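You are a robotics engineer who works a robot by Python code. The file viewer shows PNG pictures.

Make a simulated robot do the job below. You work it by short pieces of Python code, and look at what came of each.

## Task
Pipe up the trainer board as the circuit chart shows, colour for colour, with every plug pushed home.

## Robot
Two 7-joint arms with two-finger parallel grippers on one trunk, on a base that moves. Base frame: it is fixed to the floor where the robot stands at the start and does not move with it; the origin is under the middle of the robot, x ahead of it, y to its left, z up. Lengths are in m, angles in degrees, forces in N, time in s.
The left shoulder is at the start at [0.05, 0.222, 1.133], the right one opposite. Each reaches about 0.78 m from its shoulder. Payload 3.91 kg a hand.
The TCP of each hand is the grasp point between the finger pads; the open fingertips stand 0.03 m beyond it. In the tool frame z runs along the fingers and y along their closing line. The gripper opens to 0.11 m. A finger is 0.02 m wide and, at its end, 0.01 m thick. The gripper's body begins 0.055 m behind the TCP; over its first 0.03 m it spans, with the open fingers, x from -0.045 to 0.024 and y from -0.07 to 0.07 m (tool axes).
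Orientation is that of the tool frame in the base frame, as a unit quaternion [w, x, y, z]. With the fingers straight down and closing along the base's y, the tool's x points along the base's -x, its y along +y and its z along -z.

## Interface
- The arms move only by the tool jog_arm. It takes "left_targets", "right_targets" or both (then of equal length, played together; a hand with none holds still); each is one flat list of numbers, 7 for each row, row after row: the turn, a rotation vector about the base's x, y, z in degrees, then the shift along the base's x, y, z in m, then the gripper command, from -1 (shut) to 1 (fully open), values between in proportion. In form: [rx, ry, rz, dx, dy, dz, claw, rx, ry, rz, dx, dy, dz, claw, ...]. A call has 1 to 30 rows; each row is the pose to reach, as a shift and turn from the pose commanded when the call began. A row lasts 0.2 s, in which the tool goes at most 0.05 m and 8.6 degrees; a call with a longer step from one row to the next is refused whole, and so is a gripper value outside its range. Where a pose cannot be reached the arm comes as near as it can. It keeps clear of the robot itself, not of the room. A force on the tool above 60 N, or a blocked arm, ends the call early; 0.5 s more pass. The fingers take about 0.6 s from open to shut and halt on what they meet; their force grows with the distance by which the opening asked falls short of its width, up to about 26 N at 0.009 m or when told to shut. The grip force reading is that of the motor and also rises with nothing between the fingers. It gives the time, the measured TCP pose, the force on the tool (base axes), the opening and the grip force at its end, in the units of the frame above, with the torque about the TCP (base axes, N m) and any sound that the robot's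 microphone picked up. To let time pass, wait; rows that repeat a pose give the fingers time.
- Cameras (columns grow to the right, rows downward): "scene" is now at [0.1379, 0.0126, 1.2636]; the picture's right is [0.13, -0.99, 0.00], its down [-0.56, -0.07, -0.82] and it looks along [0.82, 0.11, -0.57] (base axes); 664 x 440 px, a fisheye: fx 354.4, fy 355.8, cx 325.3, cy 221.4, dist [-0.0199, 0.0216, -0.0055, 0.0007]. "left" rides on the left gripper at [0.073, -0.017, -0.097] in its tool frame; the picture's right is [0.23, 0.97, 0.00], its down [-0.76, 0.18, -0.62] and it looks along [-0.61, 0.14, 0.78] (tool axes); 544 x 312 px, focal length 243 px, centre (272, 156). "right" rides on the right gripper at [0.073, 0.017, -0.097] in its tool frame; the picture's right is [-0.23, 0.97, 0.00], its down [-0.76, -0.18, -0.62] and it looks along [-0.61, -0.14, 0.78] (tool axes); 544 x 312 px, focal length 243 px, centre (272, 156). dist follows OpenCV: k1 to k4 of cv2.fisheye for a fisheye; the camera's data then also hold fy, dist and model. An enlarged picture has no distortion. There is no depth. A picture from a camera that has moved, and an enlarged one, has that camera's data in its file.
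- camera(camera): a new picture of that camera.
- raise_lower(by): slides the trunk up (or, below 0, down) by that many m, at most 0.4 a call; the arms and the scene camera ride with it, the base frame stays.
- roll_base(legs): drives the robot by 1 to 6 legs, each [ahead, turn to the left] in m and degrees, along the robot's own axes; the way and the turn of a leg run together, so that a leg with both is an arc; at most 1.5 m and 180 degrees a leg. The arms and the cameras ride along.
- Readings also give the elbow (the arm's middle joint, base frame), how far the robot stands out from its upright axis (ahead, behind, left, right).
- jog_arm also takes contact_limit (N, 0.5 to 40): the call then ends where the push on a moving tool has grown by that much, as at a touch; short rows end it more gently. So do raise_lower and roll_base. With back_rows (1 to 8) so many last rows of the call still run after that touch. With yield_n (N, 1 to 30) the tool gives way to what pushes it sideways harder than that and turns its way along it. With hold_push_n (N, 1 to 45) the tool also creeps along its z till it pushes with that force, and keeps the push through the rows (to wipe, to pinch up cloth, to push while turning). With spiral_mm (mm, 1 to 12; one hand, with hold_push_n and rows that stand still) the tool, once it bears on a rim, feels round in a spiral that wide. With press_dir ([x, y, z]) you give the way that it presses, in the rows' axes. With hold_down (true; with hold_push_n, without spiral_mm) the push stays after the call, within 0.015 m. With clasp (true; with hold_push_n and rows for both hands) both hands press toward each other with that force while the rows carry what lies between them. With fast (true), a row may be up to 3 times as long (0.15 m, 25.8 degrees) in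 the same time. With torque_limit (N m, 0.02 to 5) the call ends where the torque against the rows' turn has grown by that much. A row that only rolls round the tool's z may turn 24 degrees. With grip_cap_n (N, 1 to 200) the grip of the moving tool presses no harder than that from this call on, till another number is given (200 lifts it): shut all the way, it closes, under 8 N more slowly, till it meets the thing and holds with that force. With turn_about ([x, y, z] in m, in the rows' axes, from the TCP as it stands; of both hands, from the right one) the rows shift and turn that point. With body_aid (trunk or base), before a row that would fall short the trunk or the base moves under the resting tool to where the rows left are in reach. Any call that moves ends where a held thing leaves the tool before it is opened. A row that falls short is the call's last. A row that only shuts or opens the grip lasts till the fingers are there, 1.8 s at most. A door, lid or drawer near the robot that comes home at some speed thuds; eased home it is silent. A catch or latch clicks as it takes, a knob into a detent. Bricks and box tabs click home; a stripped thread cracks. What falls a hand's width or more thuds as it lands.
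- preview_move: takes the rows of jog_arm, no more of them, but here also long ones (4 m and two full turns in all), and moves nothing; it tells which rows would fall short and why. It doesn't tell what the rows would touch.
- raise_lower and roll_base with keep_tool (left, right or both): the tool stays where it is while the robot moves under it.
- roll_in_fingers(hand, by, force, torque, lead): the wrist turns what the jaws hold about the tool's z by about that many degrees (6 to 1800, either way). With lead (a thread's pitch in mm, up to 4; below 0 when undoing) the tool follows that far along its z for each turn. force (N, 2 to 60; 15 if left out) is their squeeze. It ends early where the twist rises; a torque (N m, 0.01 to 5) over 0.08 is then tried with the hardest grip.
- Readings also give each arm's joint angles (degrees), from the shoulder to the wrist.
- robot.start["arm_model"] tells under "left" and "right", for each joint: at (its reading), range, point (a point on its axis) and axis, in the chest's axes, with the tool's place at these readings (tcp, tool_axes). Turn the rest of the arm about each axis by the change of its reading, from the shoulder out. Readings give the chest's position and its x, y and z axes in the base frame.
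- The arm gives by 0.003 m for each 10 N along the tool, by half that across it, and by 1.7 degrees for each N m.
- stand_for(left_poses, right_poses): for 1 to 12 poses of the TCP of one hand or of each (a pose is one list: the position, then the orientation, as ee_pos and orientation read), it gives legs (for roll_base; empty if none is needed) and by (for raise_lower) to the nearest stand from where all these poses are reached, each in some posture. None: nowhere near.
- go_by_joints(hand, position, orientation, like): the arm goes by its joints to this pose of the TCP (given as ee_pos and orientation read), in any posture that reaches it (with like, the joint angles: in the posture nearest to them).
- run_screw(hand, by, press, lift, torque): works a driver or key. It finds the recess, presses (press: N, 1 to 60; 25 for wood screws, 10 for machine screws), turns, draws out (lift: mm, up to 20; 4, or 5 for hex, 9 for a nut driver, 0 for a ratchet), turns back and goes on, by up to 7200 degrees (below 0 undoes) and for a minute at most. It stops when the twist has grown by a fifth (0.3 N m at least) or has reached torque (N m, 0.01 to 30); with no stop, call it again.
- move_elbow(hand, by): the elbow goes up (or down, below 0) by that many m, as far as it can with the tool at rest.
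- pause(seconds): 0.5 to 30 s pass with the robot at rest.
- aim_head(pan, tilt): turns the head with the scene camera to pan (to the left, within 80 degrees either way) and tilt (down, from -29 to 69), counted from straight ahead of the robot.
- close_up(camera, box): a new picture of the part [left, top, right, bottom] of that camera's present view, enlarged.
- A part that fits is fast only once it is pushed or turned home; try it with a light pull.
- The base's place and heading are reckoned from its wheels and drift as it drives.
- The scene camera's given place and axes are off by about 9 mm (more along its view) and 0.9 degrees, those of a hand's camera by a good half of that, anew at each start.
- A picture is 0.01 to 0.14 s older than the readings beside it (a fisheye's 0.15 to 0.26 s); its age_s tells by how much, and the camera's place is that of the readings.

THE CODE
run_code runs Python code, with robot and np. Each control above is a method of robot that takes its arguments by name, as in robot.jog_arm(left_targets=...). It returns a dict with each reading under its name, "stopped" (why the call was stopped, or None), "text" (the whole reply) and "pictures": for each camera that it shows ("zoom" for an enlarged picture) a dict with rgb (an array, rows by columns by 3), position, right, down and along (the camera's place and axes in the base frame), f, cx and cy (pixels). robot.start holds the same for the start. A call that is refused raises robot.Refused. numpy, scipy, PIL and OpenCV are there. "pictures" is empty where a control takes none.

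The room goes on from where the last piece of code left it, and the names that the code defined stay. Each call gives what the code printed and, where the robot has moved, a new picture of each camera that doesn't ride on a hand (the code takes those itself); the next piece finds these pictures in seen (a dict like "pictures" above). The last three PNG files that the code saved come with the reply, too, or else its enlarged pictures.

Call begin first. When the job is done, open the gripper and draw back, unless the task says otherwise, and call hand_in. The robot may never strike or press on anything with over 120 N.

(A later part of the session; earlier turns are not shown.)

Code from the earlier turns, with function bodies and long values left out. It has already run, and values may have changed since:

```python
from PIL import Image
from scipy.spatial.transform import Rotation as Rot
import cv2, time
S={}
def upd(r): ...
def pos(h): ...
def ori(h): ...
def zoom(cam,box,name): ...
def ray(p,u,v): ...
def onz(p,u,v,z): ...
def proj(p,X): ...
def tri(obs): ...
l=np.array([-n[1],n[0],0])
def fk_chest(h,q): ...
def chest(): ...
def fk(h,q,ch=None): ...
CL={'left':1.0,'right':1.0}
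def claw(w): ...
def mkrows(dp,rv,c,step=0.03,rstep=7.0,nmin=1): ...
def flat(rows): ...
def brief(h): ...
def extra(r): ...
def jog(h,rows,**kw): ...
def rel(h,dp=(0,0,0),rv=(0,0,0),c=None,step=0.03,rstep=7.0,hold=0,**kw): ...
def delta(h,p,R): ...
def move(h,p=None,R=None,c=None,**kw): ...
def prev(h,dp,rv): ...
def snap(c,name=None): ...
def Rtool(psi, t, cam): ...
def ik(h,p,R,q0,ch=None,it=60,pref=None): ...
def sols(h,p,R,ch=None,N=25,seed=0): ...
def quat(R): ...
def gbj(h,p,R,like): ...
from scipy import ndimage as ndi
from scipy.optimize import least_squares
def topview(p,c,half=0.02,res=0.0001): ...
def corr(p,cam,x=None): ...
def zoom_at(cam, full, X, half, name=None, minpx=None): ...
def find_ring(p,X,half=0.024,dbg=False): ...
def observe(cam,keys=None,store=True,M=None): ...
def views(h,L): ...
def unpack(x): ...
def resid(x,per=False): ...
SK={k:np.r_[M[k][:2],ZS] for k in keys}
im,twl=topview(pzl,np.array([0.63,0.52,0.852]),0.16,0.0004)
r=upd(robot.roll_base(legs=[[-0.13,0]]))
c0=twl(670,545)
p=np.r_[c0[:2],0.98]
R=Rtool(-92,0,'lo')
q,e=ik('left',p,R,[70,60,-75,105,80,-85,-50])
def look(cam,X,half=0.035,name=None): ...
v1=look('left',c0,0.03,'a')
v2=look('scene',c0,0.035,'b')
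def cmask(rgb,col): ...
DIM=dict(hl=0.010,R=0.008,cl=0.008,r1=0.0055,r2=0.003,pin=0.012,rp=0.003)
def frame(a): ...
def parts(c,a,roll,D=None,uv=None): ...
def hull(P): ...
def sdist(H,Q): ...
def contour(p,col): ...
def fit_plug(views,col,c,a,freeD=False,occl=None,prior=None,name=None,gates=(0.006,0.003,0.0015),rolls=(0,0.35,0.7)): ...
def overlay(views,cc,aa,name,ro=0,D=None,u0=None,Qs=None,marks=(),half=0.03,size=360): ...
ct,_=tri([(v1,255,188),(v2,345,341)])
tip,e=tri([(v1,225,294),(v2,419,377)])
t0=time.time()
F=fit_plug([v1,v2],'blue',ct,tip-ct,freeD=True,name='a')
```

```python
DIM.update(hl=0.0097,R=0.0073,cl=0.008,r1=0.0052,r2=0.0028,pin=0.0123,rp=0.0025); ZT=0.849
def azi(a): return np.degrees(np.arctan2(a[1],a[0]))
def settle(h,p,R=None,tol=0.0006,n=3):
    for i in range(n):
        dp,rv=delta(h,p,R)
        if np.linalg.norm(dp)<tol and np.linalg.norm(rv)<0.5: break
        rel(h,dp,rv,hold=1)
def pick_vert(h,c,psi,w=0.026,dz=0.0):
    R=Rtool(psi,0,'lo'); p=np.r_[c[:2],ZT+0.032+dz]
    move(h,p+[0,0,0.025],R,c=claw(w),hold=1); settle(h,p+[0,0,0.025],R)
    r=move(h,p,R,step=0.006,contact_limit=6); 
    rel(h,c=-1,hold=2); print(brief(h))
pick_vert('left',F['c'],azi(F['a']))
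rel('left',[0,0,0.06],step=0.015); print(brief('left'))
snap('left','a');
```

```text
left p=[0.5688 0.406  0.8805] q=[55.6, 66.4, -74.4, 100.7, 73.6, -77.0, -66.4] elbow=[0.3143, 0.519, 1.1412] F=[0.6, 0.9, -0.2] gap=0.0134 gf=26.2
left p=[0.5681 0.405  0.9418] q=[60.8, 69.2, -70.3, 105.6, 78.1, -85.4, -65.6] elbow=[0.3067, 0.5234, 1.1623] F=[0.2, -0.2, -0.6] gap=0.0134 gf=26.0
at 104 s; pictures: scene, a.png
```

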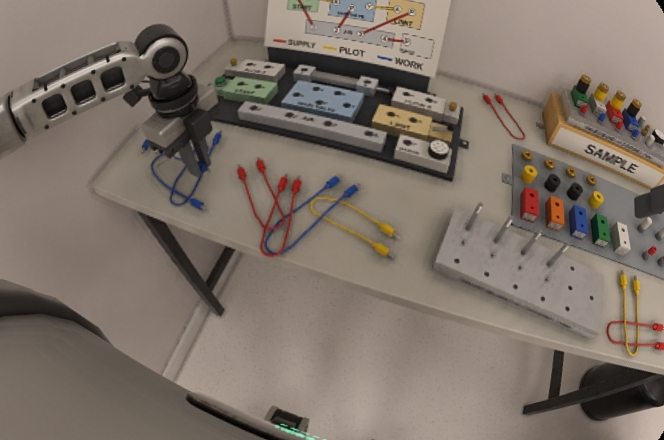

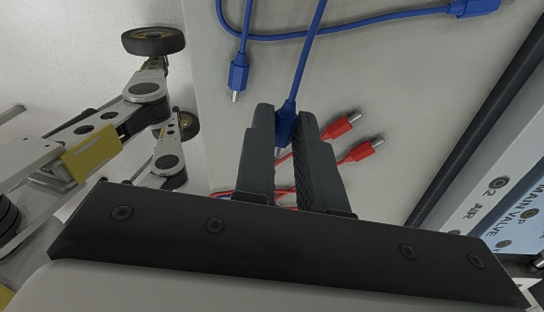

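```python
def go(h,p=None,R=None,**kw):
    tx=prev(h,*delta(h,p,R))
    if not tx.startswith('every'): raise RuntimeError(tx)
    return move(h,p,R,**kw)
go('left',[0.58,0.41,1.12],Rtool(-75,25,'lo'),step=0.02); print(brief('left'))
go('left',[0.62,0.38,1.27],Rtool(-55,35,'lo'),step=0.015); print(brief('left'))
upd(robot.aim_head(pan=20,tilt=30));
```

```text
left p=[0.5793 0.4123 1.1194] q=[74.9, 74.8, -56.9, 96.6, 109.9, -95.8, -56.6] elbow=[0.2903, 0.535, 1.1995] F=[0.6, 0.1, -0.4] gap=0.0134 gf=25.4
left p=[0.6196 0.3788 1.2687] q=[91.4, 62.8, -49.5, 87.7, 109.3, -101.8, -27.3] elbow=[0.346, 0.5182, 1.2346] F=[0.3, -0.8, -0.2] gap=0.0134 gf=25.5
at 111 s; pictures: scene
```

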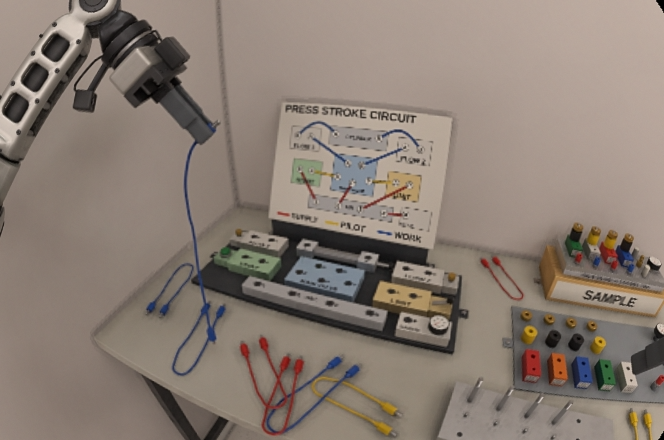

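```python
go('left',[0.65,0.19,1.30],Rtool(-55,40,'lo'),step=0.012); print(brief('left'))
go('right',[0.59,0.09,0.99],Rtool(60,32,'lo'),c=claw(0.06)); print(brief('right'))
upd(robot.aim_head(pan=12,tilt=35)); robot.pause(seconds=2)
snap('right','a');
v2=look('scene',[0.63,0.21,0.95],0.08,'b')
```

```text
left p=[0.653  0.1883 1.3002] q=[98.8, 41.9, -55.5, 95.0, 103.9, -89.1, -1.3] elbow=[0.4329, 0.4548, 1.2614] F=[-0.4, -0.3, 0.5] gap=0.0134 gf=25.9
right p=[0.5899 0.0896 0.9876] q=[65.5, 26.1, -78.5, 118.7, 51.7, -74.3, 36.5] elbow=[0.5425, -0.283, 1.1073] F=[0.0, 0.6, 0.2] gap=0.0597 gf=0.1
at 122 s; pictures: scene, a.png, b.png
```

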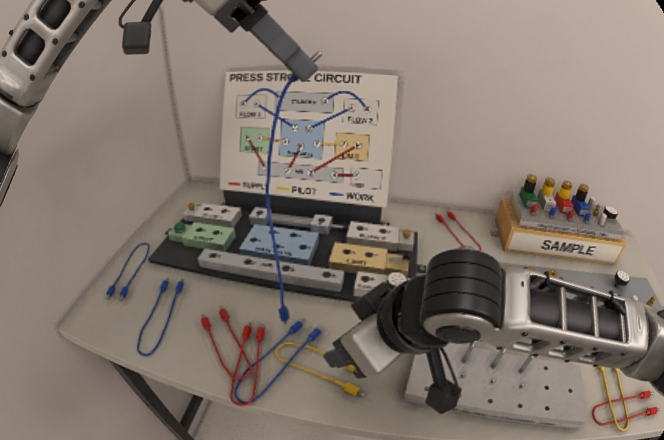

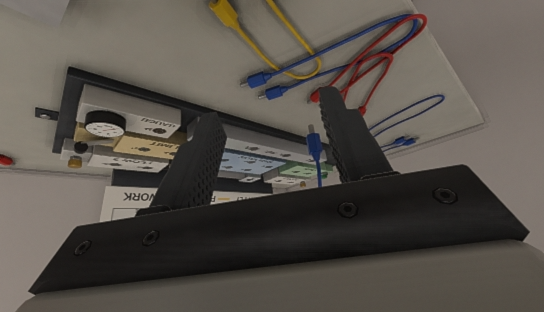

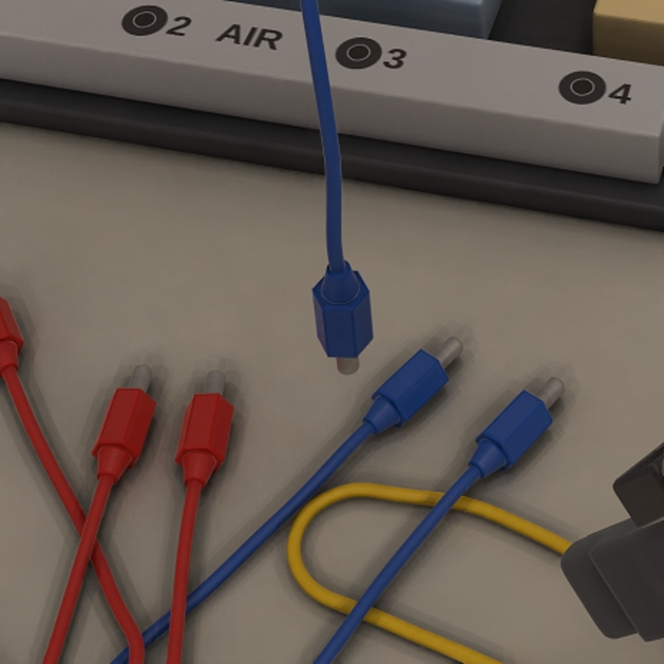

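```python
def blobs(p,col,X):
    m=cmask(p['rgb'],col); sc=((X-p['position'])@p['along'])/p['f']
    dt=cv2.distanceTransform(m,cv2.DIST_L2,5); lab,N=ndi.label(dt*sc>0.0038); out=[]
    for i in range(1,N+1):
        yy,xx=np.nonzero(lab==i); w=dt[yy,xx]**3; out.append(((xx*w).sum()/w.sum(),(yy*w).sum()/w.sum()))
    return out
def find_hanging(h,col,X,name='a',a0=(0,0,-1),rad=0.06):
    X=np.array(X,float); va=look(h,X,rad*0.9); vb=look('scene',X,rad); best=None
    for b1 in blobs(va,col,X):
        for b2 in blobs(vb,col,X):
            Y,e=tri([(va,*b1),(vb,*b2)]); s=e[0]*10+np.linalg.norm(Y-X)
            if best is None or s<best[0]: best=(s,Y,e)
    if best is None or best[2][0]>0.004:
        Image.fromarray(va['rgb']).save('a.png'); Image.fromarray(vb['rgb']).save('b.png'); raise RuntimeError('not found %s'%(best,))
    Y=best[1]; vs=[look(h,Y,0.028),look('scene',Y,0.03)]
    F=fit_plug(vs,col,Y,a0,name=name); print('plug',F['c'],F['a'],'roll',round(np.degrees(F['roll'])),F['score'],F['n']); return F
F=find_hanging('right','blue',[0.63,0.21,0.96]); robot.pause(seconds=0.6); F=find_hanging('right','blue',F['c'],'b')
```

```text
plug [0.6312 0.2123 0.9459] [ 0.0114  0.0423 -0.999 ] roll 42 0.205 [128, 133]
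plug [0.6312 0.2123 0.9459] [ 0.0086  0.0405 -0.9991] roll -18 0.166 [126, 111]
at 122 s; pictures: scene, a.png, b.png
```

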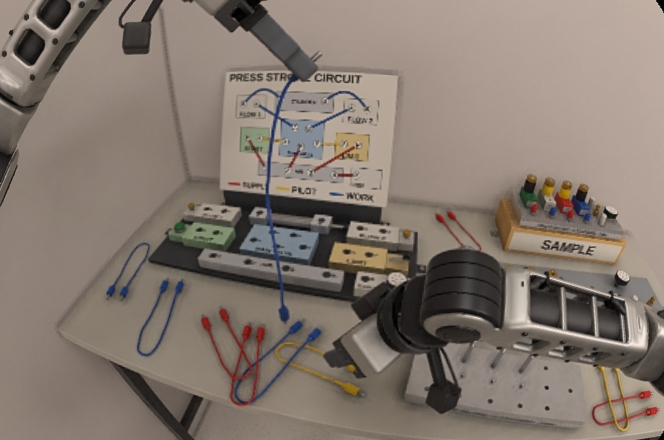

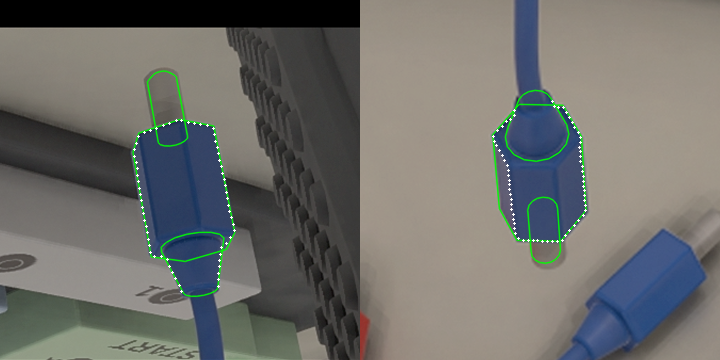

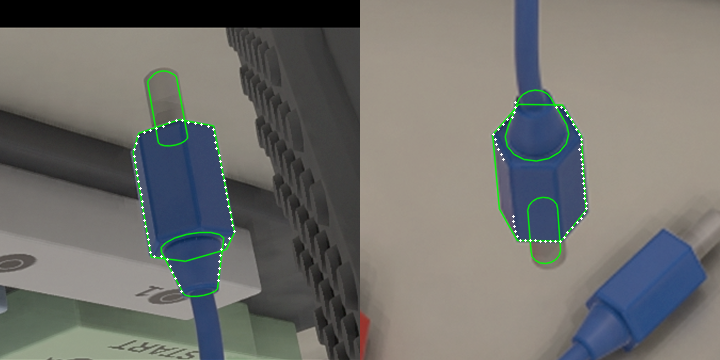

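```python
PHI=33.0; GC=np.array([0.003,0,0.025])
def Rgrasp(a,psi,phi=None):
    # tool orientation whose grasp axis (sin phi,0,cos phi) lies along a
    R0=Rtool(psi,PHI if phi is None else phi,'lo'); d=np.array([0,0,-1.]); a=a/np.linalg.norm(a)
    ax=np.cross(d,a); s=np.linalg.norm(ax)
    return (Rot.from_rotvec(ax/s*np.arctan2(s,d@a)) if s>1e-9 else Rot.identity())*R0
def grab_hanging(h,F,psi):
    R=Rgrasp(F['a'],psi); p=F['c']-R.apply(GC); e=np.array([np.cos(np.radians(psi)),np.sin(np.radians(psi)),0])
    go(h,p-0.035*e,R,c=claw(0.04)); settle(h,p-0.035*e,R,tol=0.001,n=1)
    move(h,p,R,step=0.008,hold=1); settle(h,p,R)
    for w in (0.024,0.016): rel(h,c=claw(w))
    rel(h,c=-1,hold=1); print(brief(h))
grab_hanging('right',F,60)
def pred(h): return pos(h)+ori(h).apply(GC)
va=look('right',pred('right'),0.028,'a'); vb=look('scene',pred('right'),0.03,'b'); vc=look('left',pred('right'),0.05,'c')
```

```text
right p=[0.6258 0.2001 0.9679] q=[64.5, 6.4, -79.7, 93.4, 46.9, -67.2, 32.7] elbow=[0.5484, -0.1838, 1.0906] F=[-0.2, 0.0, -0.1] gap=0.0123 gf=26.4
Traceback (most recent call last):
  File "code33", line 16, in <module>
    va=look('right',pred('right'),0.028,'a'); vb=look('scene',pred('right'),0.03,'b'); vc=look('left',pred('right'),0.05,'c')
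                                                                                          ~~~~^^^^^^^^^^^^^^^^^^^^^^^^^^^^^^^
  File "code27", line 7, in look
    full=snap(cam); return corr(zoom_at(cam,full,np.array(X),half,name),cam)
                                ~~~~~~~^^^^^^^^^^^^^^^^^^^^^^^^^^^^^^^^
  File "code20", line 21, in zoom_at
    p=robot.close_up(camera=cam,box=[int(round(b)) for b in box])['pictures']['zoom']
      ~~~~~~~~~~~~~~^^^^^^^^^^^^^^^^^^^^^^^^^^^^^^^^^^^^^^^^^^^^^
Refused: -328 is not a number from 0 to 312
at 129 s; pictures: scene, a.png, b.png
```

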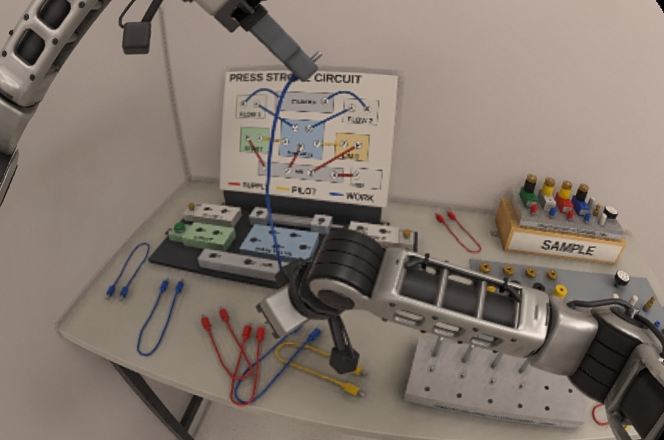

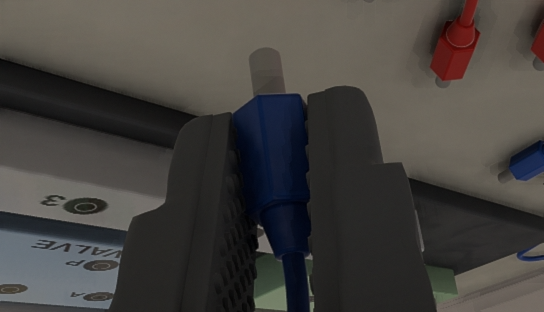

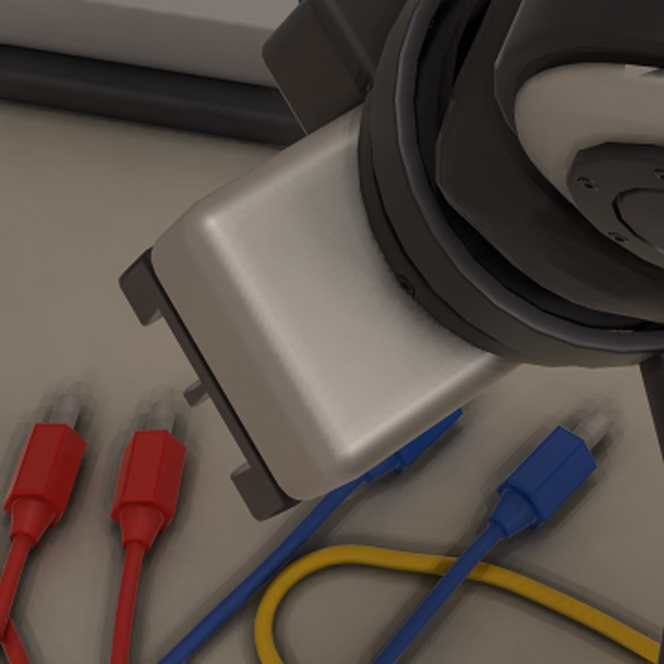

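```python
def go2(pl,Rl,pr,Rr,step=0.02,rstep=6.0,check=True,**kw):
    dl,rl=delta('left',pl,Rl); dr,rr=delta('right',pr,Rr)
    N=max(len(mkrows(dl,rl,0,step,rstep)),len(mkrows(dr,rr,0,step,rstep))); N=min(N,29)
    A=mkrows(dl,rl,CL['left'],0.049,8.5,N); B=mkrows(dr,rr,CL['right'],0.049,8.5,N)
    N=max(len(A),len(B)); A=mkrows(dl,rl,CL['left'],9,999,N); B=mkrows(dr,rr,CL['right'],9,999,N)
    if check:
        tx=robot.preview_move(left_targets=flat(A),right_targets=flat(B))['text']
        if not tx.startswith('every'): raise RuntimeError(tx)
    r=upd(robot.jog_arm(left_targets=flat(A),right_targets=flat(B),**kw)); e=extra(r)
    if e or r['stopped']: print('  !',r['stopped'],e)
    return r
def both(): print(brief('left'),'el_l',round(np.array(S['left_elbow'])@l,3)); print(brief('right'))
go2([0.65,0.30,1.2],Rtool(-55,45,'lo'),[0.64,0.12,1.06],Rtool(62,20,'lo'))
go2([0.65,0.28,1.08],Rtool(-55,50,'lo'),[0.64,0.12,1.26],Rtool(65,15,'lo')); both()
upd(robot.aim_head(pan=12,tilt=25));
```

```text
left p=[0.6492 0.2788 1.0789] q=[59.2, 68.5, -55.9, 109.3, 104.9, -53.6, -31.0] elbow=[0.3105, 0.5255, 1.161] F=[-0.4, -0.6, -0.3] gap=0.0134 gf=26.1 el_l 0.49
right p=[0.6388 0.1207 1.2622] q=[106.0, 4.5, -65.8, 73.9, 95.2, -103.7, 15.1] elbow=[0.564, -0.1726, 1.3034] F=[-1.3, 0.0, -0.2] gap=0.012 gf=26.0
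at 135 s; pictures: scene
```

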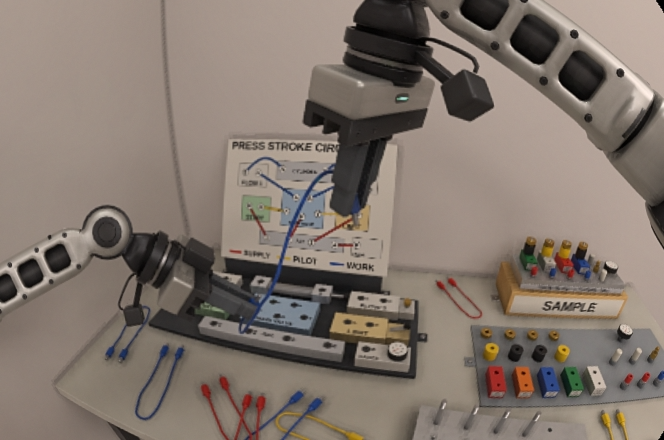

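```python
rel('left',c=claw(0.05),hold=2)
go('left',[0.59,0.33,1.06],Rtool(-50,40,'lo'))
go('left',[0.575,0.27,0.99],Rtool(-50,33,'lo')); both()
upd(robot.aim_head(pan=12,tilt=30)); robot.pause(seconds=2)
snap('left','a'); vb=look('scene',pred('right'),0.03,'b'); va=look('right',pred('right'),0.028,'c')
```

```text
left p=[0.5756 0.2699 0.9916] q=[52.4, 72.9, -62.0, 124.8, 81.3, -56.5, -8.7] elbow=[0.2863, 0.5308, 1.1601] F=[-0.4, 0.4, -0.4] gap=0.0496 gf=0.1 el_l 0.498
right p=[0.6387 0.1205 1.2621] q=[105.9, 4.5, -65.8, 73.9, 95.2, -103.7, 15.2] elbow=[0.564, -0.1726, 1.3034] F=[-0.1, 0.0, 0.3] gap=0.012 gf=26.1
at 142 s; pictures: scene, a.png, b.png, c.png
```

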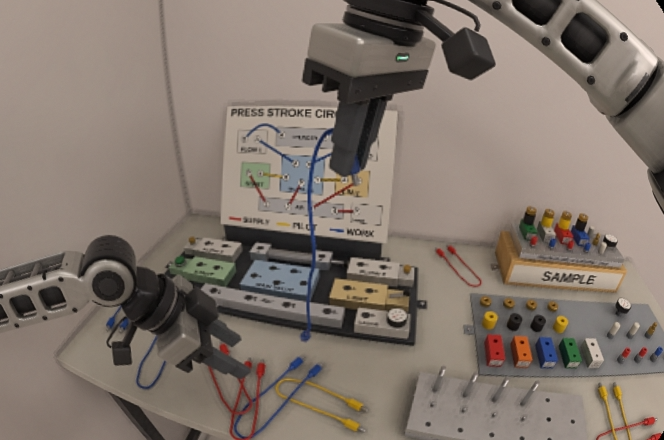

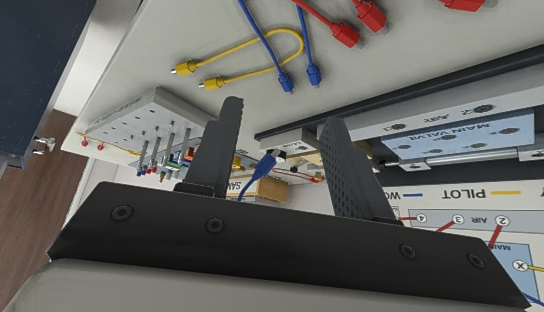

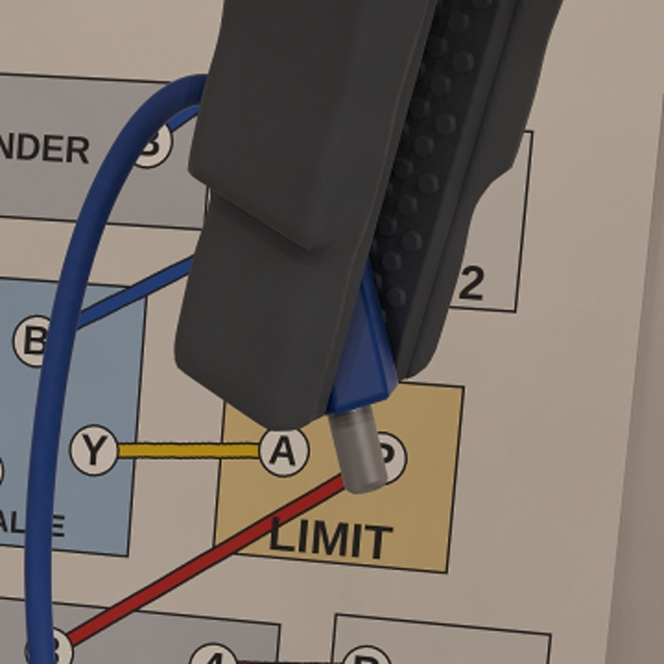

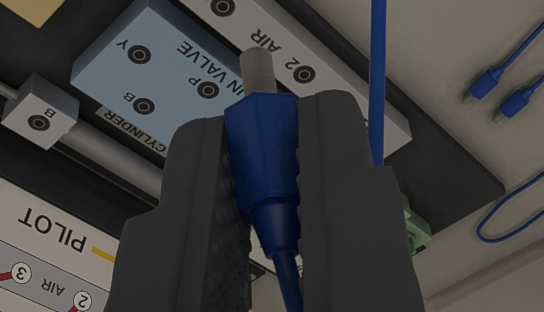

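```python
def finger_occl(h):
    P,R=pos(h),ori(h); g=S[h+'_finger_gap']/2
    def f(p,cc):
        sy=np.sign(R.inv().apply(p['position']-P)[1])
        B=np.array([[x,sy*y,z] for x in(-0.0105,0.0105) for y in(g-0.0003,g+0.011) for z in(-0.03,0.0303)])
        return [hull(proj(p,P+R.apply(B)))]
    return f
HELD={}
def measure_held(h,col,cams,name='a',init=None,wprior=1.0):
    P,R=pos(h),ori(h); c0,a0=init if init is not None else (GC,np.array([np.sin(np.radians(PHI)),0,np.cos(np.radians(PHI))]))
    X=P+R.apply(c0); vs=[look(c,X,0.03) for c in cams]
    def prior(cc,aa):
        ct=R.inv().apply(cc-P); at=R.inv().apply(aa)
        return wprior*np.r_[(ct-c0)*1000*[0.1,0.2,0.1],np.degrees(at-a0)*[0.05,0.3,0.05]]
    F=fit_plug(vs,col,X,R.apply(a0),occl=finger_occl(h),prior=prior,name=name,gates=(0.004,0.002,0.0012))
    ct=R.inv().apply(F['c']-P); at=R.inv().apply(F['a']); tip=ct+at*(DIM['hl']+DIM['pin'])
    print(h,'held c',ct,'phi',np.degrees(np.arctan2(at[0],at[2])).round(1),'side',np.degrees(at[1]).round(1),'tip',tip,F['score'],F['n'])
    HELD[h]=(ct,at); return F,vs
Fh,vs=measure_held('right','blue',['right','scene'],'a')
F=find_hanging('left','blue',[0.645,0.16,0.965],'b',a0=(0.3,0,-1))
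```

```text
right held c [ 0.0033 -0.0003  0.0232] phi 34.4 side -0.5 tip [ 0.0157 -0.0005  0.0414] 0.135 [204, 156]
plug [0.6522 0.1852 0.965 ] [ 0.4886  0.1961 -0.8502] roll -1 0.186 [156, 118]
at 142 s; pictures: a.png, b.png
```

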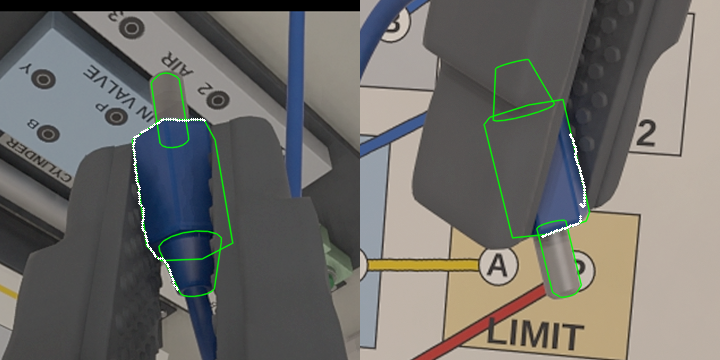

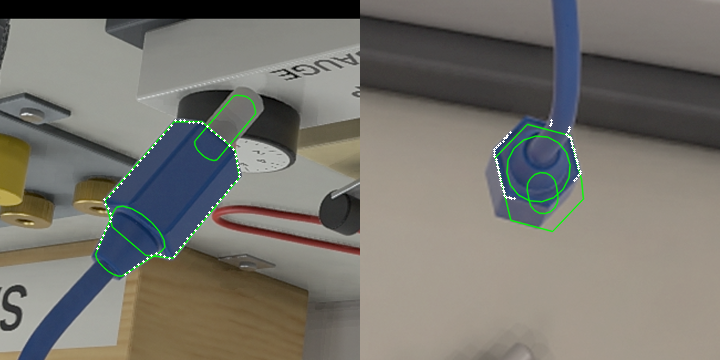

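```python
vb=look('scene',F['c'],0.03,'a'); im=vb['rgb']
u,v=proj(vb,F['c'])[0].astype(int)
print(im[v+20,u-90:u+90:8].tolist())
vv=look('scene',SK['MP'],0.05); u,v=proj(vv,SK['MP']+[0.02,0,0])[0].astype(int); print(vv['rgb'][v,u])
vv=look('right',SK['MP'],0.05); u,v=proj(vv,SK['MP']+[0.02,0,0])[0].astype(int); print(vv['rgb'][v,u])
vv=look('left',SK['MP'],0.05); u,v=proj(vv,SK['MP']+[0.02,0,0])[0].astype(int); print(vv['rgb'][v,u])
```

```text
[[132, 122, 108], [133, 123, 109], [133, 122, 109], [133, 122, 109], [132, 122, 108], [131, 120, 107], [134, 125, 112], [74, 74, 87], [55, 58, 80], [64, 66, 86], [39, 49, 79], [24, 41, 80], [26, 41, 80], [87, 89, 112], [122, 114, 109], [126, 117, 104], [127, 117, 104], [126, 116, 102], [124, 114, 102], [124, 113, 100], [124, 114, 101], [125, 114, 101], [122, 114, 100]]
[119 129 137]
[ 96 106 117]
[115 133 148]
at 142 s; pictures: a.png
```

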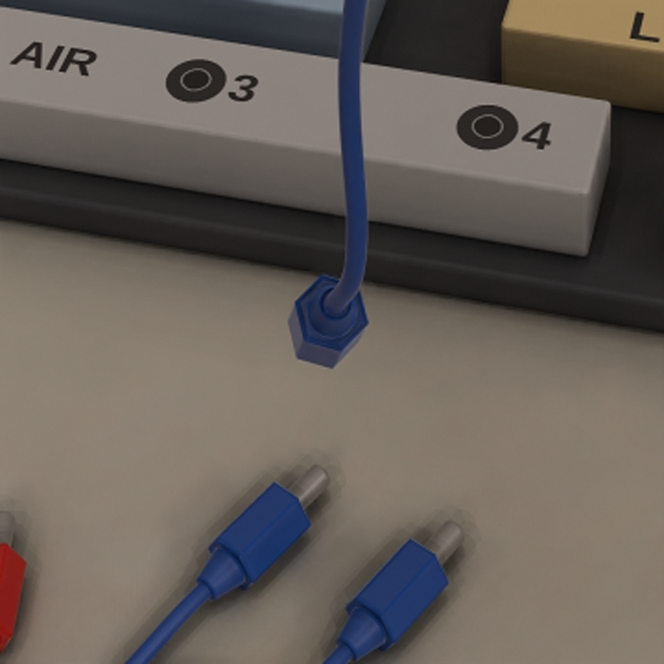

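```python
def cmask(rgb,col):
    f=cv2.GaussianBlur(rgb.astype(np.float32),(0,0),0.8); R,G,B=f[...,0]+4,f[...,1]+4,f[...,2]+4
    sc=rgb.shape[0]==rgb.shape[1]
    if col=='blue': m=(B>(1.13 if sc else 1.24)*G)&(B>1.1*R)
    elif col=='red': m=(R>(1.45 if sc else 1.35)*G)&(B>0.7*G)
    else: m=(R>2.3*B)&(G>1.7*B)&(G>0.6*R)
    m=m.astype(np.uint8); return cv2.morphologyEx(m,cv2.MORPH_CLOSE,np.ones((3,3),np.uint8))
F=find_hanging('left','blue',F['c'],'a',a0=F['a'])
R=Rgrasp(F['a'],-45); p=F['c']-R.apply(GC); print(R.as_matrix()); print(prev('left',*delta('left',p,R)))
print(ik('left',p,R,S['left_joint angles']))
```

```text
plug [0.652  0.1862 0.9656] [ 0.4599  0.318  -0.8291] roll -8 0.316 [164, 209]
[[-0.3214  0.5688  0.7571]
 [ 0.7809  0.6115 -0.1279]
 [-0.5357  0.5501 -0.6407]]
every row is in reach
(array([ 49.7144,  48.914 , -71.445 , 129.6016,  17.9555, -70.5882,  18.4576]), np.float64(1.6699886091992865e-06))
at 142 s; pictures: scene, a.png
```

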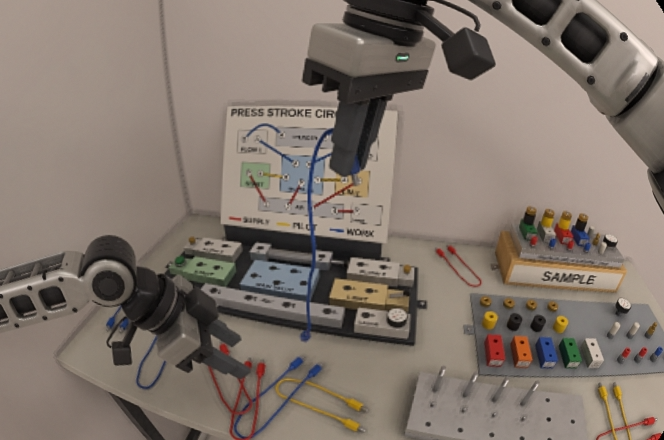

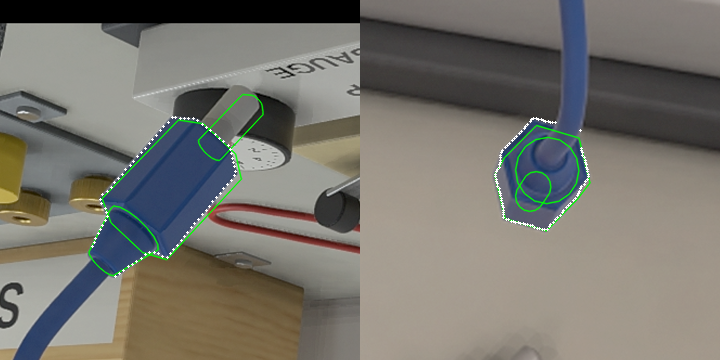

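```python
DIM.update(hl=0.0099,R=0.0075,r1=0.0054,r2=0.003,pin=0.0121)
GC=np.array([0.003,0,0.0255])
def grab_hanging(h,F,psi,col=None):
    R=Rgrasp(F['a'],psi); p=F['c']-R.apply(GC); e=R.apply([-np.cos(np.radians(PHI)),0,np.sin(np.radians(PHI))])
    go(h,p-0.035*e,R,c=claw(0.04)); settle(h,p-0.035*e,R,tol=0.001,n=1)
    move(h,p,R,step=0.008,hold=1); settle(h,p,R)
    for w in (0.024,0.016): rel(h,c=claw(w))
    rel(h,c=-1,hold=1); print(brief(h))
grab_hanging('left',F,-45)
va=look('left',pred('left'),0.028,'a')
go2([0.65,0.24,1.16],Rtool(-65,33,'lo'),[0.64,0.08,1.2],Rtool(65,25,'lo')); both()
```

```text
left p=[0.6341 0.188  0.985 ] q=[48.1, 48.9, -69.8, 129.6, 17.9, -70.4, 17.1] elbow=[0.3658, 0.4712, 1.0813] F=[0.6, -0.1, 0.2] gap=0.013 gf=25.8
left p=[0.6521 0.2397 1.16  ] q=[77.2, 50.5, -52.4, 101.2, 99.8, -87.9, -21.5] elbow=[0.3994, 0.4841, 1.182] F=[-0.9, 0.2, -0.2] gap=0.013 gf=26.0 el_l 0.44
right p=[0.6414 0.0815 1.1986] q=[94.9, 19.8, -66.1, 97.1, 89.5, -91.7, 19.6] elbow=[0.5716, -0.2451, 1.2482] F=[-0.5, -0.4, 0.8] gap=0.012 gf=25.6
at 152 s; pictures: scene, a.png
```

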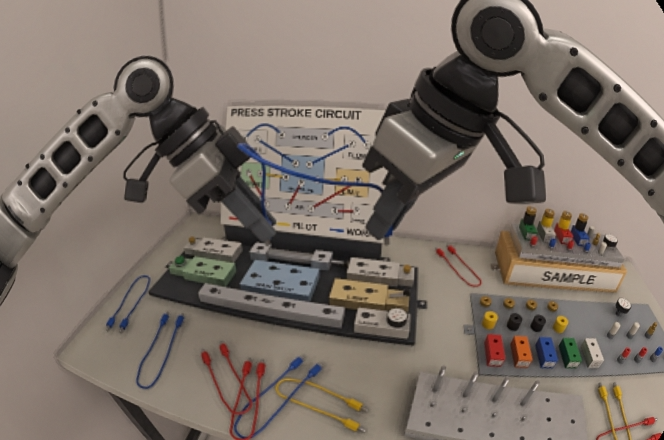

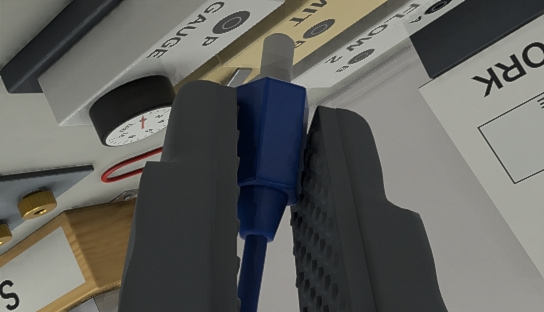

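```python
zoom('scene',[190,110,310,250],'a'); snap('right','b'); snap('left','c');
```

```text
at 152 s; pictures: a.png, b.png, c.png
```

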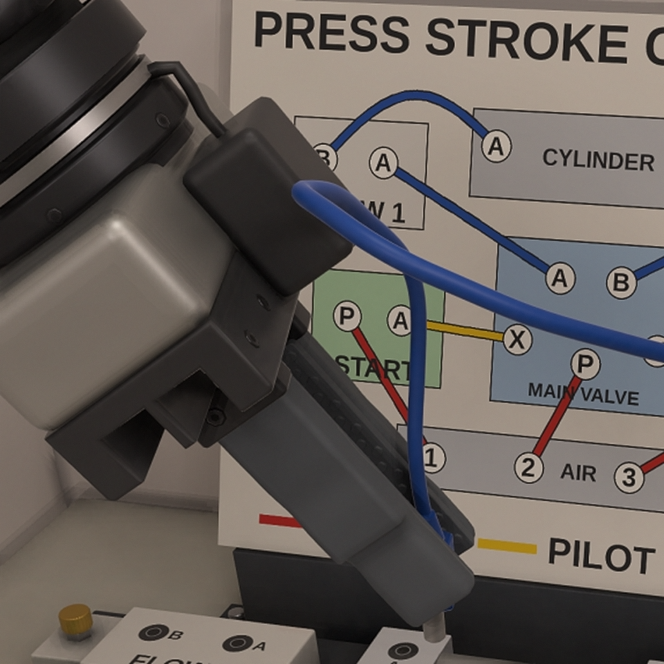

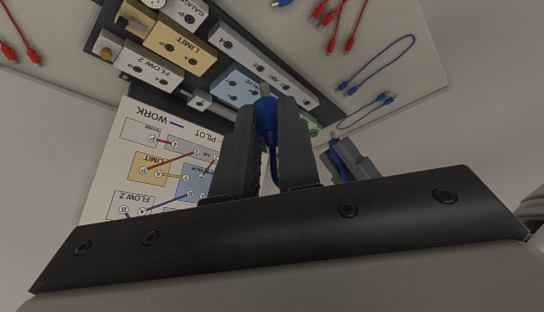

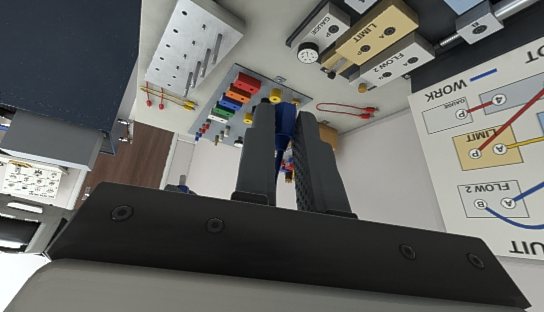

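```python
go2([0.65,0.22,1.24],Rtool(-55,38,'lo'),[0.65,0.04,1.24],Rtool(62,30,'lo')); both()
Fl,_=measure_held('left','blue',['left','scene'],'a'); Fr,_=measure_held('right','blue',['right','scene'],'b')
```

```text
left p=[0.6479 0.2215 1.2399] q=[85.6, 47.7, -49.6, 102.1, 99.4, -89.5, -5.6] elbow=[0.4143, 0.4735, 1.2156] F=[-1.2, 0.0, 0.2] gap=0.013 gf=25.4 el_l 0.428
right p=[0.6477 0.0387 1.2385] q=[95.5, 28.0, -60.8, 101.7, 91.0, -91.4, 19.9] elbow=[0.5599, -0.2901, 1.2545] F=[-0.5, -0.6, -0.2] gap=0.012 gf=25.9
left held c [0.0005 0.0034 0.0328] phi 37.8 side 2.0 tip [0.0139 0.0042 0.0502] 0.271 [132, 10]
right held c [ 0.0041 -0.0012  0.0224] phi 17.2 side -4.1 tip [ 0.0107 -0.0028  0.0433] 0.258 [203, 134]
at 154 s; pictures: scene, a.png, b.png
```

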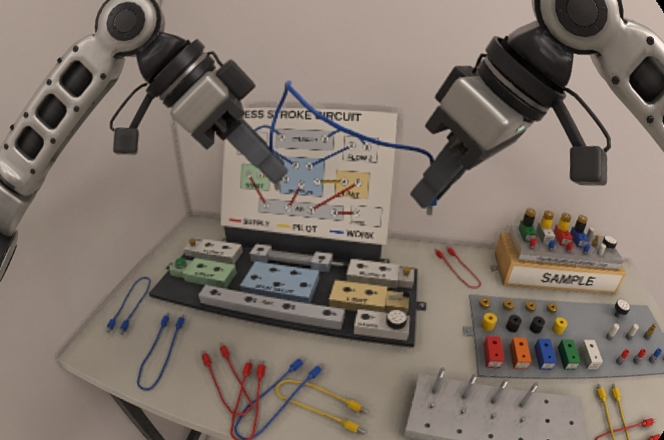

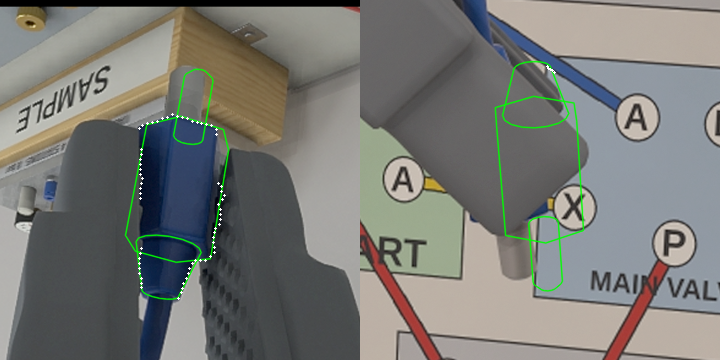

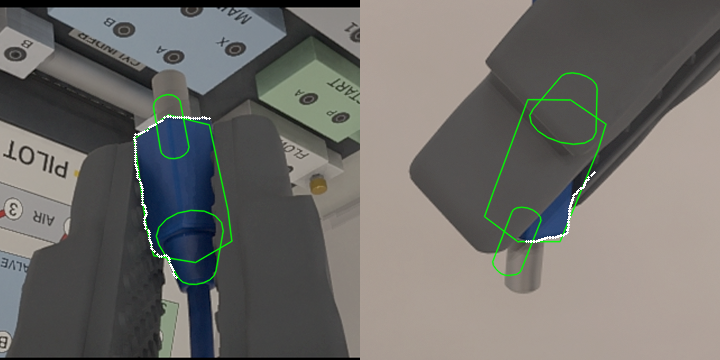

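```python
from scipy.optimize import minimize
def outline(p,c,a,roll,u0,occ,which=(0,1,2)):
    sc=((c-p['position'])@p['along'])/p['f']; Hs=[hull(proj(p,P)) for P in parts(c,a,roll,None,u0)]; Q=[];N=[];Wt=[]
    for i in which:
        H=Hs[i]; cen=H.mean(0); E=np.roll(H,-1,0)-H; L=np.linalg.norm(E,axis=1); cum=np.r_[0,np.cumsum(L)]
        s=np.arange(0,cum[-1],0.0004/sc); j=np.searchsorted(cum,s,'right')-1; q=H[j]+E[j]*((s-cum[j])/L[j])[:,None]
        nn=np.stack([E[j,1],-E[j,0]],1)/L[j][:,None]; nn*=np.sign(((q-cen)*nn).sum(1))[:,None]
        ok=np.ones(len(q),bool)
        for k in range(3):
            if k!=i and not(i==0 and k==2): ok&=sdist(Hs[k],q)*sc>0.0004
        for Hh in occ: ok&=sdist(Hh,q)*sc>0.0012
        Q.append(q[ok]);N.append(nn[ok]);Wt.append(np.full(ok.sum(),1.5 if i==2 else 1.0))
    return np.vstack(Q),np.vstack(N),np.concatenate(Wt),sc
def match2d(p,c,a,occ,u0,rng=0.005,arng=8,which=(0,1,2),rolls=(0,0.26,0.52,0.79)):
    tip=c+a*(DIM['hl']+DIM['pin']); T=proj(p,tip)[0]; best=None
    sc=((c-p['position'])@p['along'])/p['f']; I=np.log(p['rgb'].astype(np.float32)+15); G={}
    for sg in (0.00035,0.00013):
        f=cv2.GaussianBlur(I,(0,0),max(0.8,sg/sc)); k=max(0.8,sg/sc)*2.5/8; G[sg]=(cv2.Sobel(f,-1,1,0)*k,cv2.Sobel(f,-1,0,1)*k)
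    Hh,Ww=I.shape[:2]
    for ro in rolls:
        Q,N,Wt,_=outline(p,c,a,ro,u0,occ,which)
        def score(X,sg):
            X=np.atleast_2d(X); an=np.radians(X[:,2]*3)[:,None]; cs,sn=np.cos(an),np.sin(an); D=Q-T
            u=T[0]+cs*D[:,0]-sn*D[:,1]+X[:,:1]/1000/sc; v=T[1]+sn*D[:,0]+cs*D[:,1]+X[:,1:2]/1000/sc
            nx=cs*N[:,0]-sn*N[:,1]; ny=sn*N[:,0]+cs*N[:,1]; u=u.astype(np.float32); v=v.astype(np.float32)
            gx=cv2.remap(G[sg][0],u,v,cv2.INTER_LINEAR).reshape(*u.shape,3); gy=cv2.remap(G[sg][1],u,v,cv2.INTER_LINEAR).reshape(*u.shape,3)
            rn=np.linalg.norm(gx*nx[...,None]+gy*ny[...,None],axis=-1); rt=np.linalg.norm(-gx*ny[...,None]+gy*nx[...,None],axis=-1)
            r=np.maximum(rn-rt,0); return ((r/(r+0.25))*Wt).sum(1)/Wt.sum()
        g=np.arange(-rng*1000,rng*1000+0.01,0.33); X=np.array(np.meshgrid(g,g,np.arange(-arng,arng+0.1,2)/3)).reshape(3,-1).T
        s=np.concatenate([score(X[i:i+4000],0.00035) for i in range(0,len(X),4000)]); x0=X[s.argmax()]
        g=np.arange(-0.5,0.51,0.07); X=x0+np.array(np.meshgrid(g,g,np.arange(-2.5,2.6,0.35)/3)).reshape(3,-1).T
        s=score(X,0.00013); x=X[s.argmax()]
        if best is None or s.max()>best[0]: best=(s.max(),x,ro)
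    s,x,ro=best; an=np.radians(x[2]*3); Rm=np.array([[np.cos(an),-np.sin(an)],[np.sin(an),np.cos(an)]])
    T2=T+x[:2]/1000/sc; B2=T2+Rm@(proj(p,c)[0]-T); return T2,B2,s,ro,x
def measure_held(h,name='a',init=None,cam2='scene',rng=0.005):
    P,R=pos(h),ori(h); c0,a0=init if init is not None else (GC,np.array([np.sin(np.radians(PHI)),0,np.cos(np.radians(PHI))]))
    c,a=P+R.apply(c0),R.apply(a0); vs=[look(h,c+0.005*a,0.028),look(cam2,c+0.012*a,0.024)]; oc=finger_occl(h); u0=R.apply([0,1,0]); Lt=DIM['hl']+DIM['pin']
    for it in range(2):
        m1=match2d(vs[0],c,a,oc(vs[0],c),u0,rng=0.003 if it==0 else 0.001,arng=4)
        m2=match2d(vs[1],c,a,oc(vs[1],c),u0,rng=rng if it==0 else 0.0015,arng=8 if it==0 else 4,which=(2,),rolls=(m1[3],))
        o1,d1=ray(vs[0],*m1[0]); o2,d2=ray(vs[1],*m2[0]); Mx=np.eye(3)-np.outer(d2,d2)
        t=(d1@Mx@(o2-o1))/(d1@Mx@d1); tip=o1+t*d1; miss=np.linalg.norm(Mx@(tip-o2))
        n1=np.cross(d1,ray(vs[0],*m1[1])[1]); n2=np.cross(d2,ray(vs[1],*m2[1])[1]); aa=np.cross(n1,n2); aa/=np.linalg.norm(aa); a=aa*np.sign(aa@a); c=tip-a*Lt
    overlay(vs,c,a,name,m1[3],None,u0,half=0.026)
    ct=R.inv().apply(c-P); at=R.inv().apply(a); HELD[h]=(ct,at)
    print(h,'c',ct,'phi %.1f side %.1f'%(np.degrees(np.arctan2(at[0],at[2])),np.degrees(at[1])),'tip',ct+at*Lt,'miss %.4f'%miss,'scores %.2f %.2f'%(m1[2],m2[2]))
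t0=time.time(); measure_held('left','a'); measure_held('right','b'); print(time.time()-t0)
```

```text
left c [0.0019 0.0014 0.028 ] phi 43.3 side -2.0 tip [0.017  0.0007 0.044 ] miss 0.0012 scores 0.42 0.44
right c [ 0.0027 -0.001   0.0239] phi 33.5 side 0.7 tip [ 0.0148 -0.0007  0.0423] miss 0.0003 scores 0.38 0.46
12.294201135635376
at 154 s; pictures: a.png, b.png
```

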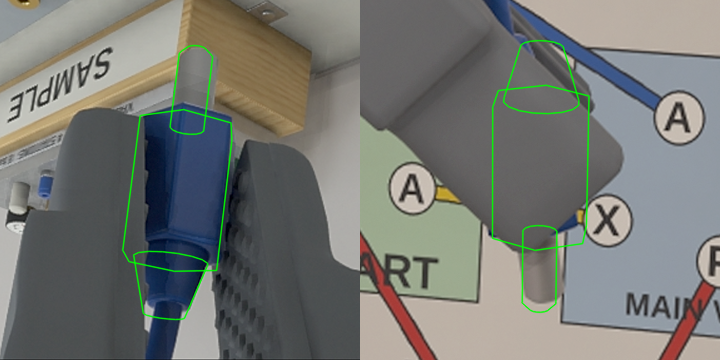

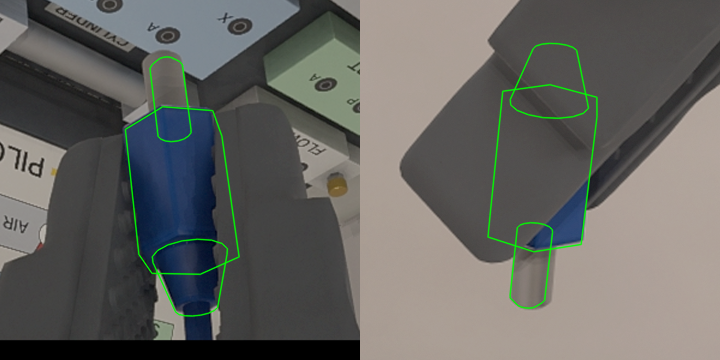

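```python
P,R=pos('right'),ori('right'); ct,at=HELD['right']; tip=P+R.apply(ct+at*0.022)
v=look('scene',tip-R.apply(at)*0.006,0.016,'a'); print(((tip-v['position'])@v['along'])/v['f']*1000, R.apply(at)@ray(v,332,332)[1])
v=look('right',tip-R.apply(at)*0.02,0.022,'b'); print(((tip-v['position'])@v['along'])/v['f']*1000)
P,R=pos('left'),ori('left'); ct,at=HELD['left']; tip=P+R.apply(ct+at*0.022)
v=look('scene',tip-R.apply(at)*0.006,0.016,'c')
```

```text
0.13660632511974563 0.4296567958098034
0.1451891643099597
at 154 s; pictures: a.png, b.png, c.png
```

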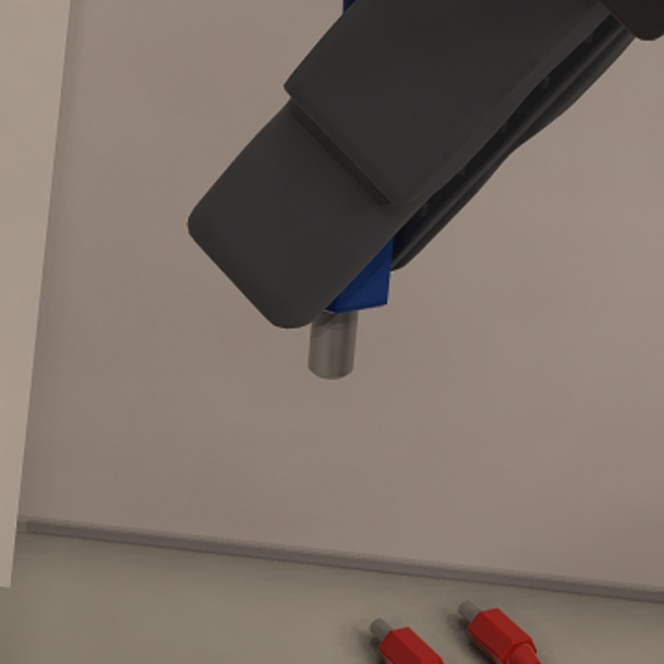

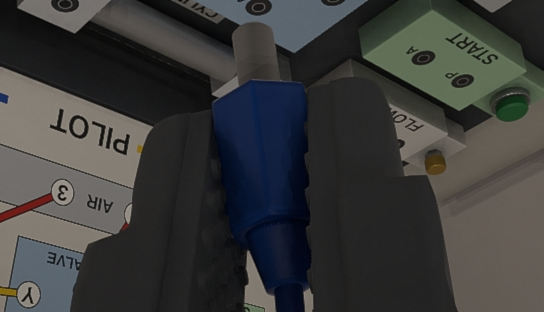

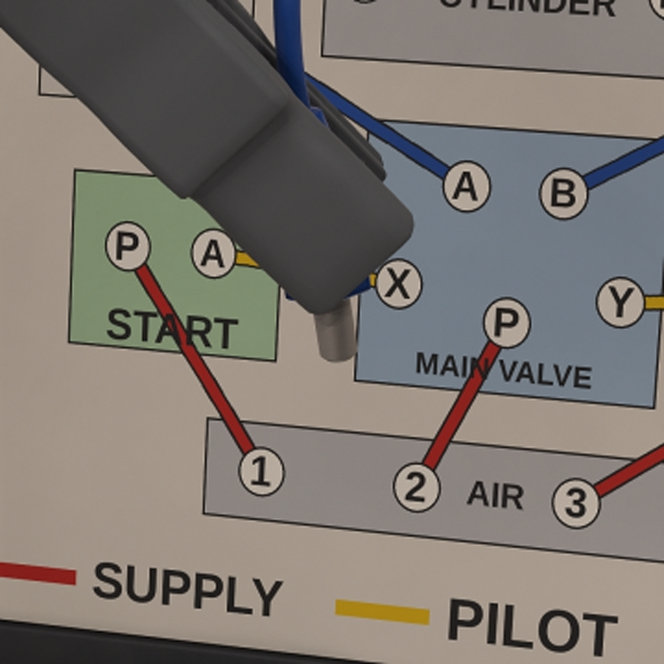

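```python
DIM.update(hl=0.0099,R=0.0075,rp=0.003,pin=0.0121)
def parts(c,a,roll,D=None,uv=None):
    D=D or DIM; a=a/np.linalg.norm(a)
    u=frame(a)[0] if uv is None else uv-a*(uv@a); u=u/np.linalg.norm(u); v=np.cross(a,u)
    def ring(s,r,N,ph=0):
        t=ph+np.arange(N)*2*np.pi/N; return c+s*a+r*(np.cos(t)[:,None]*u+np.sin(t)[:,None]*v)
    body=np.vstack([ring(-D['hl'],D['R'],6,roll),ring(D['hl'],D['R'],6,roll)])
    cone=np.vstack([ring(-D['hl'],D['r1'],16),ring(-D['hl']-D['cl'],D['r2'],16)])
    pin=np.vstack([ring(D['hl'],D['rp'],20),ring(D['hl']+D['pin']-0.0006,D['rp'],20),ring(D['hl']+D['pin'],D['rp']-0.0006,20)])
    return body,cone,pin
go2([0.65,0.24,1.33],Rtool(-40,42,'lo'),[0.65,0.06,1.27],Rtool(62,30,'lo')); both()
measure_held('left','a'); measure_held('right','b')
```

```text
left p=[0.6535 0.2377 1.3285] q=[96.9, 45.1, -47.5, 96.9, 95.6, -94.3, 9.3] elbow=[0.4202, 0.4664, 1.2616] F=[-0.6, 0.1, 0.1] gap=0.013 gf=26.3 el_l 0.42
right p=[0.651  0.0596 1.2708] q=[99.9, 22.3, -60.2, 94.1, 92.5, -94.2, 19.5] elbow=[0.5658, -0.263, 1.2767] F=[0.2, 0.6, 0.5] gap=0.012 gf=26.1
left c [0.0037 0.0003 0.0255] phi 34.4 side -0.3 tip [0.0162 0.0001 0.0437] miss 0.0009 scores 0.58 0.48
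right c [ 0.0031 -0.0003  0.0229] phi 35.4 side -0.1 tip [ 0.0158 -0.0004  0.0408] miss 0.0000 scores 0.52 0.61
at 156 s; pictures: scene, a.png, b.png
```

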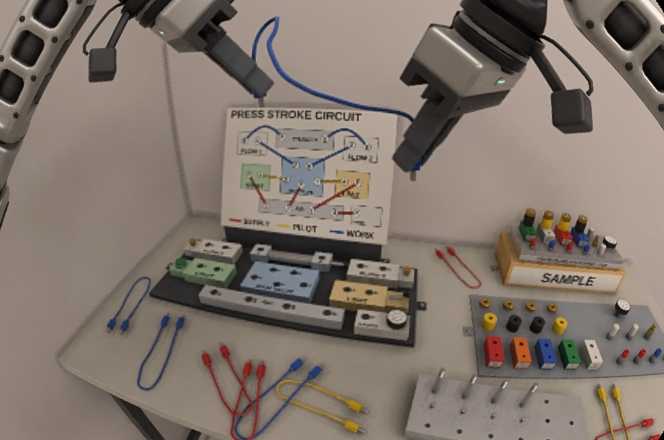

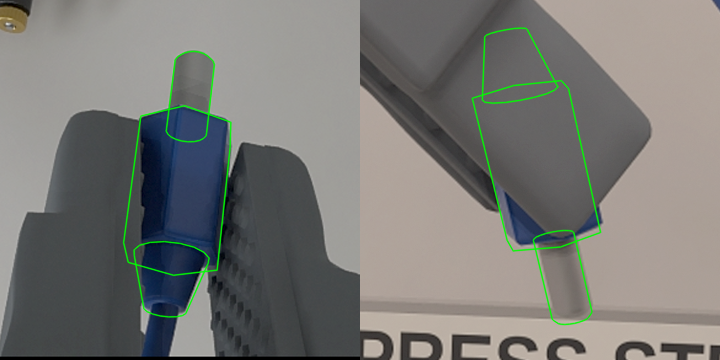

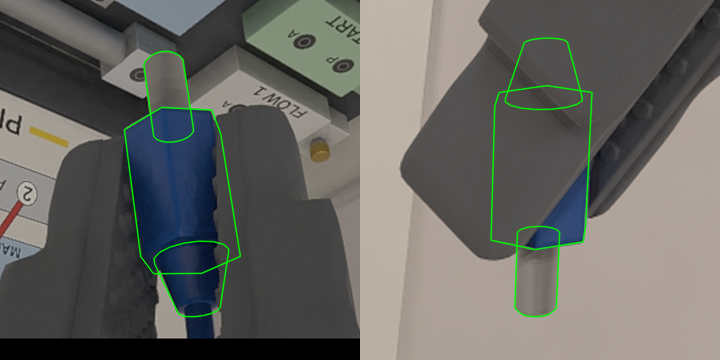

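```python
vz=corr(zoom('scene',[150,160,430,360],'a'),'scene')
```

```text
at 156 s; pictures: a.png
```

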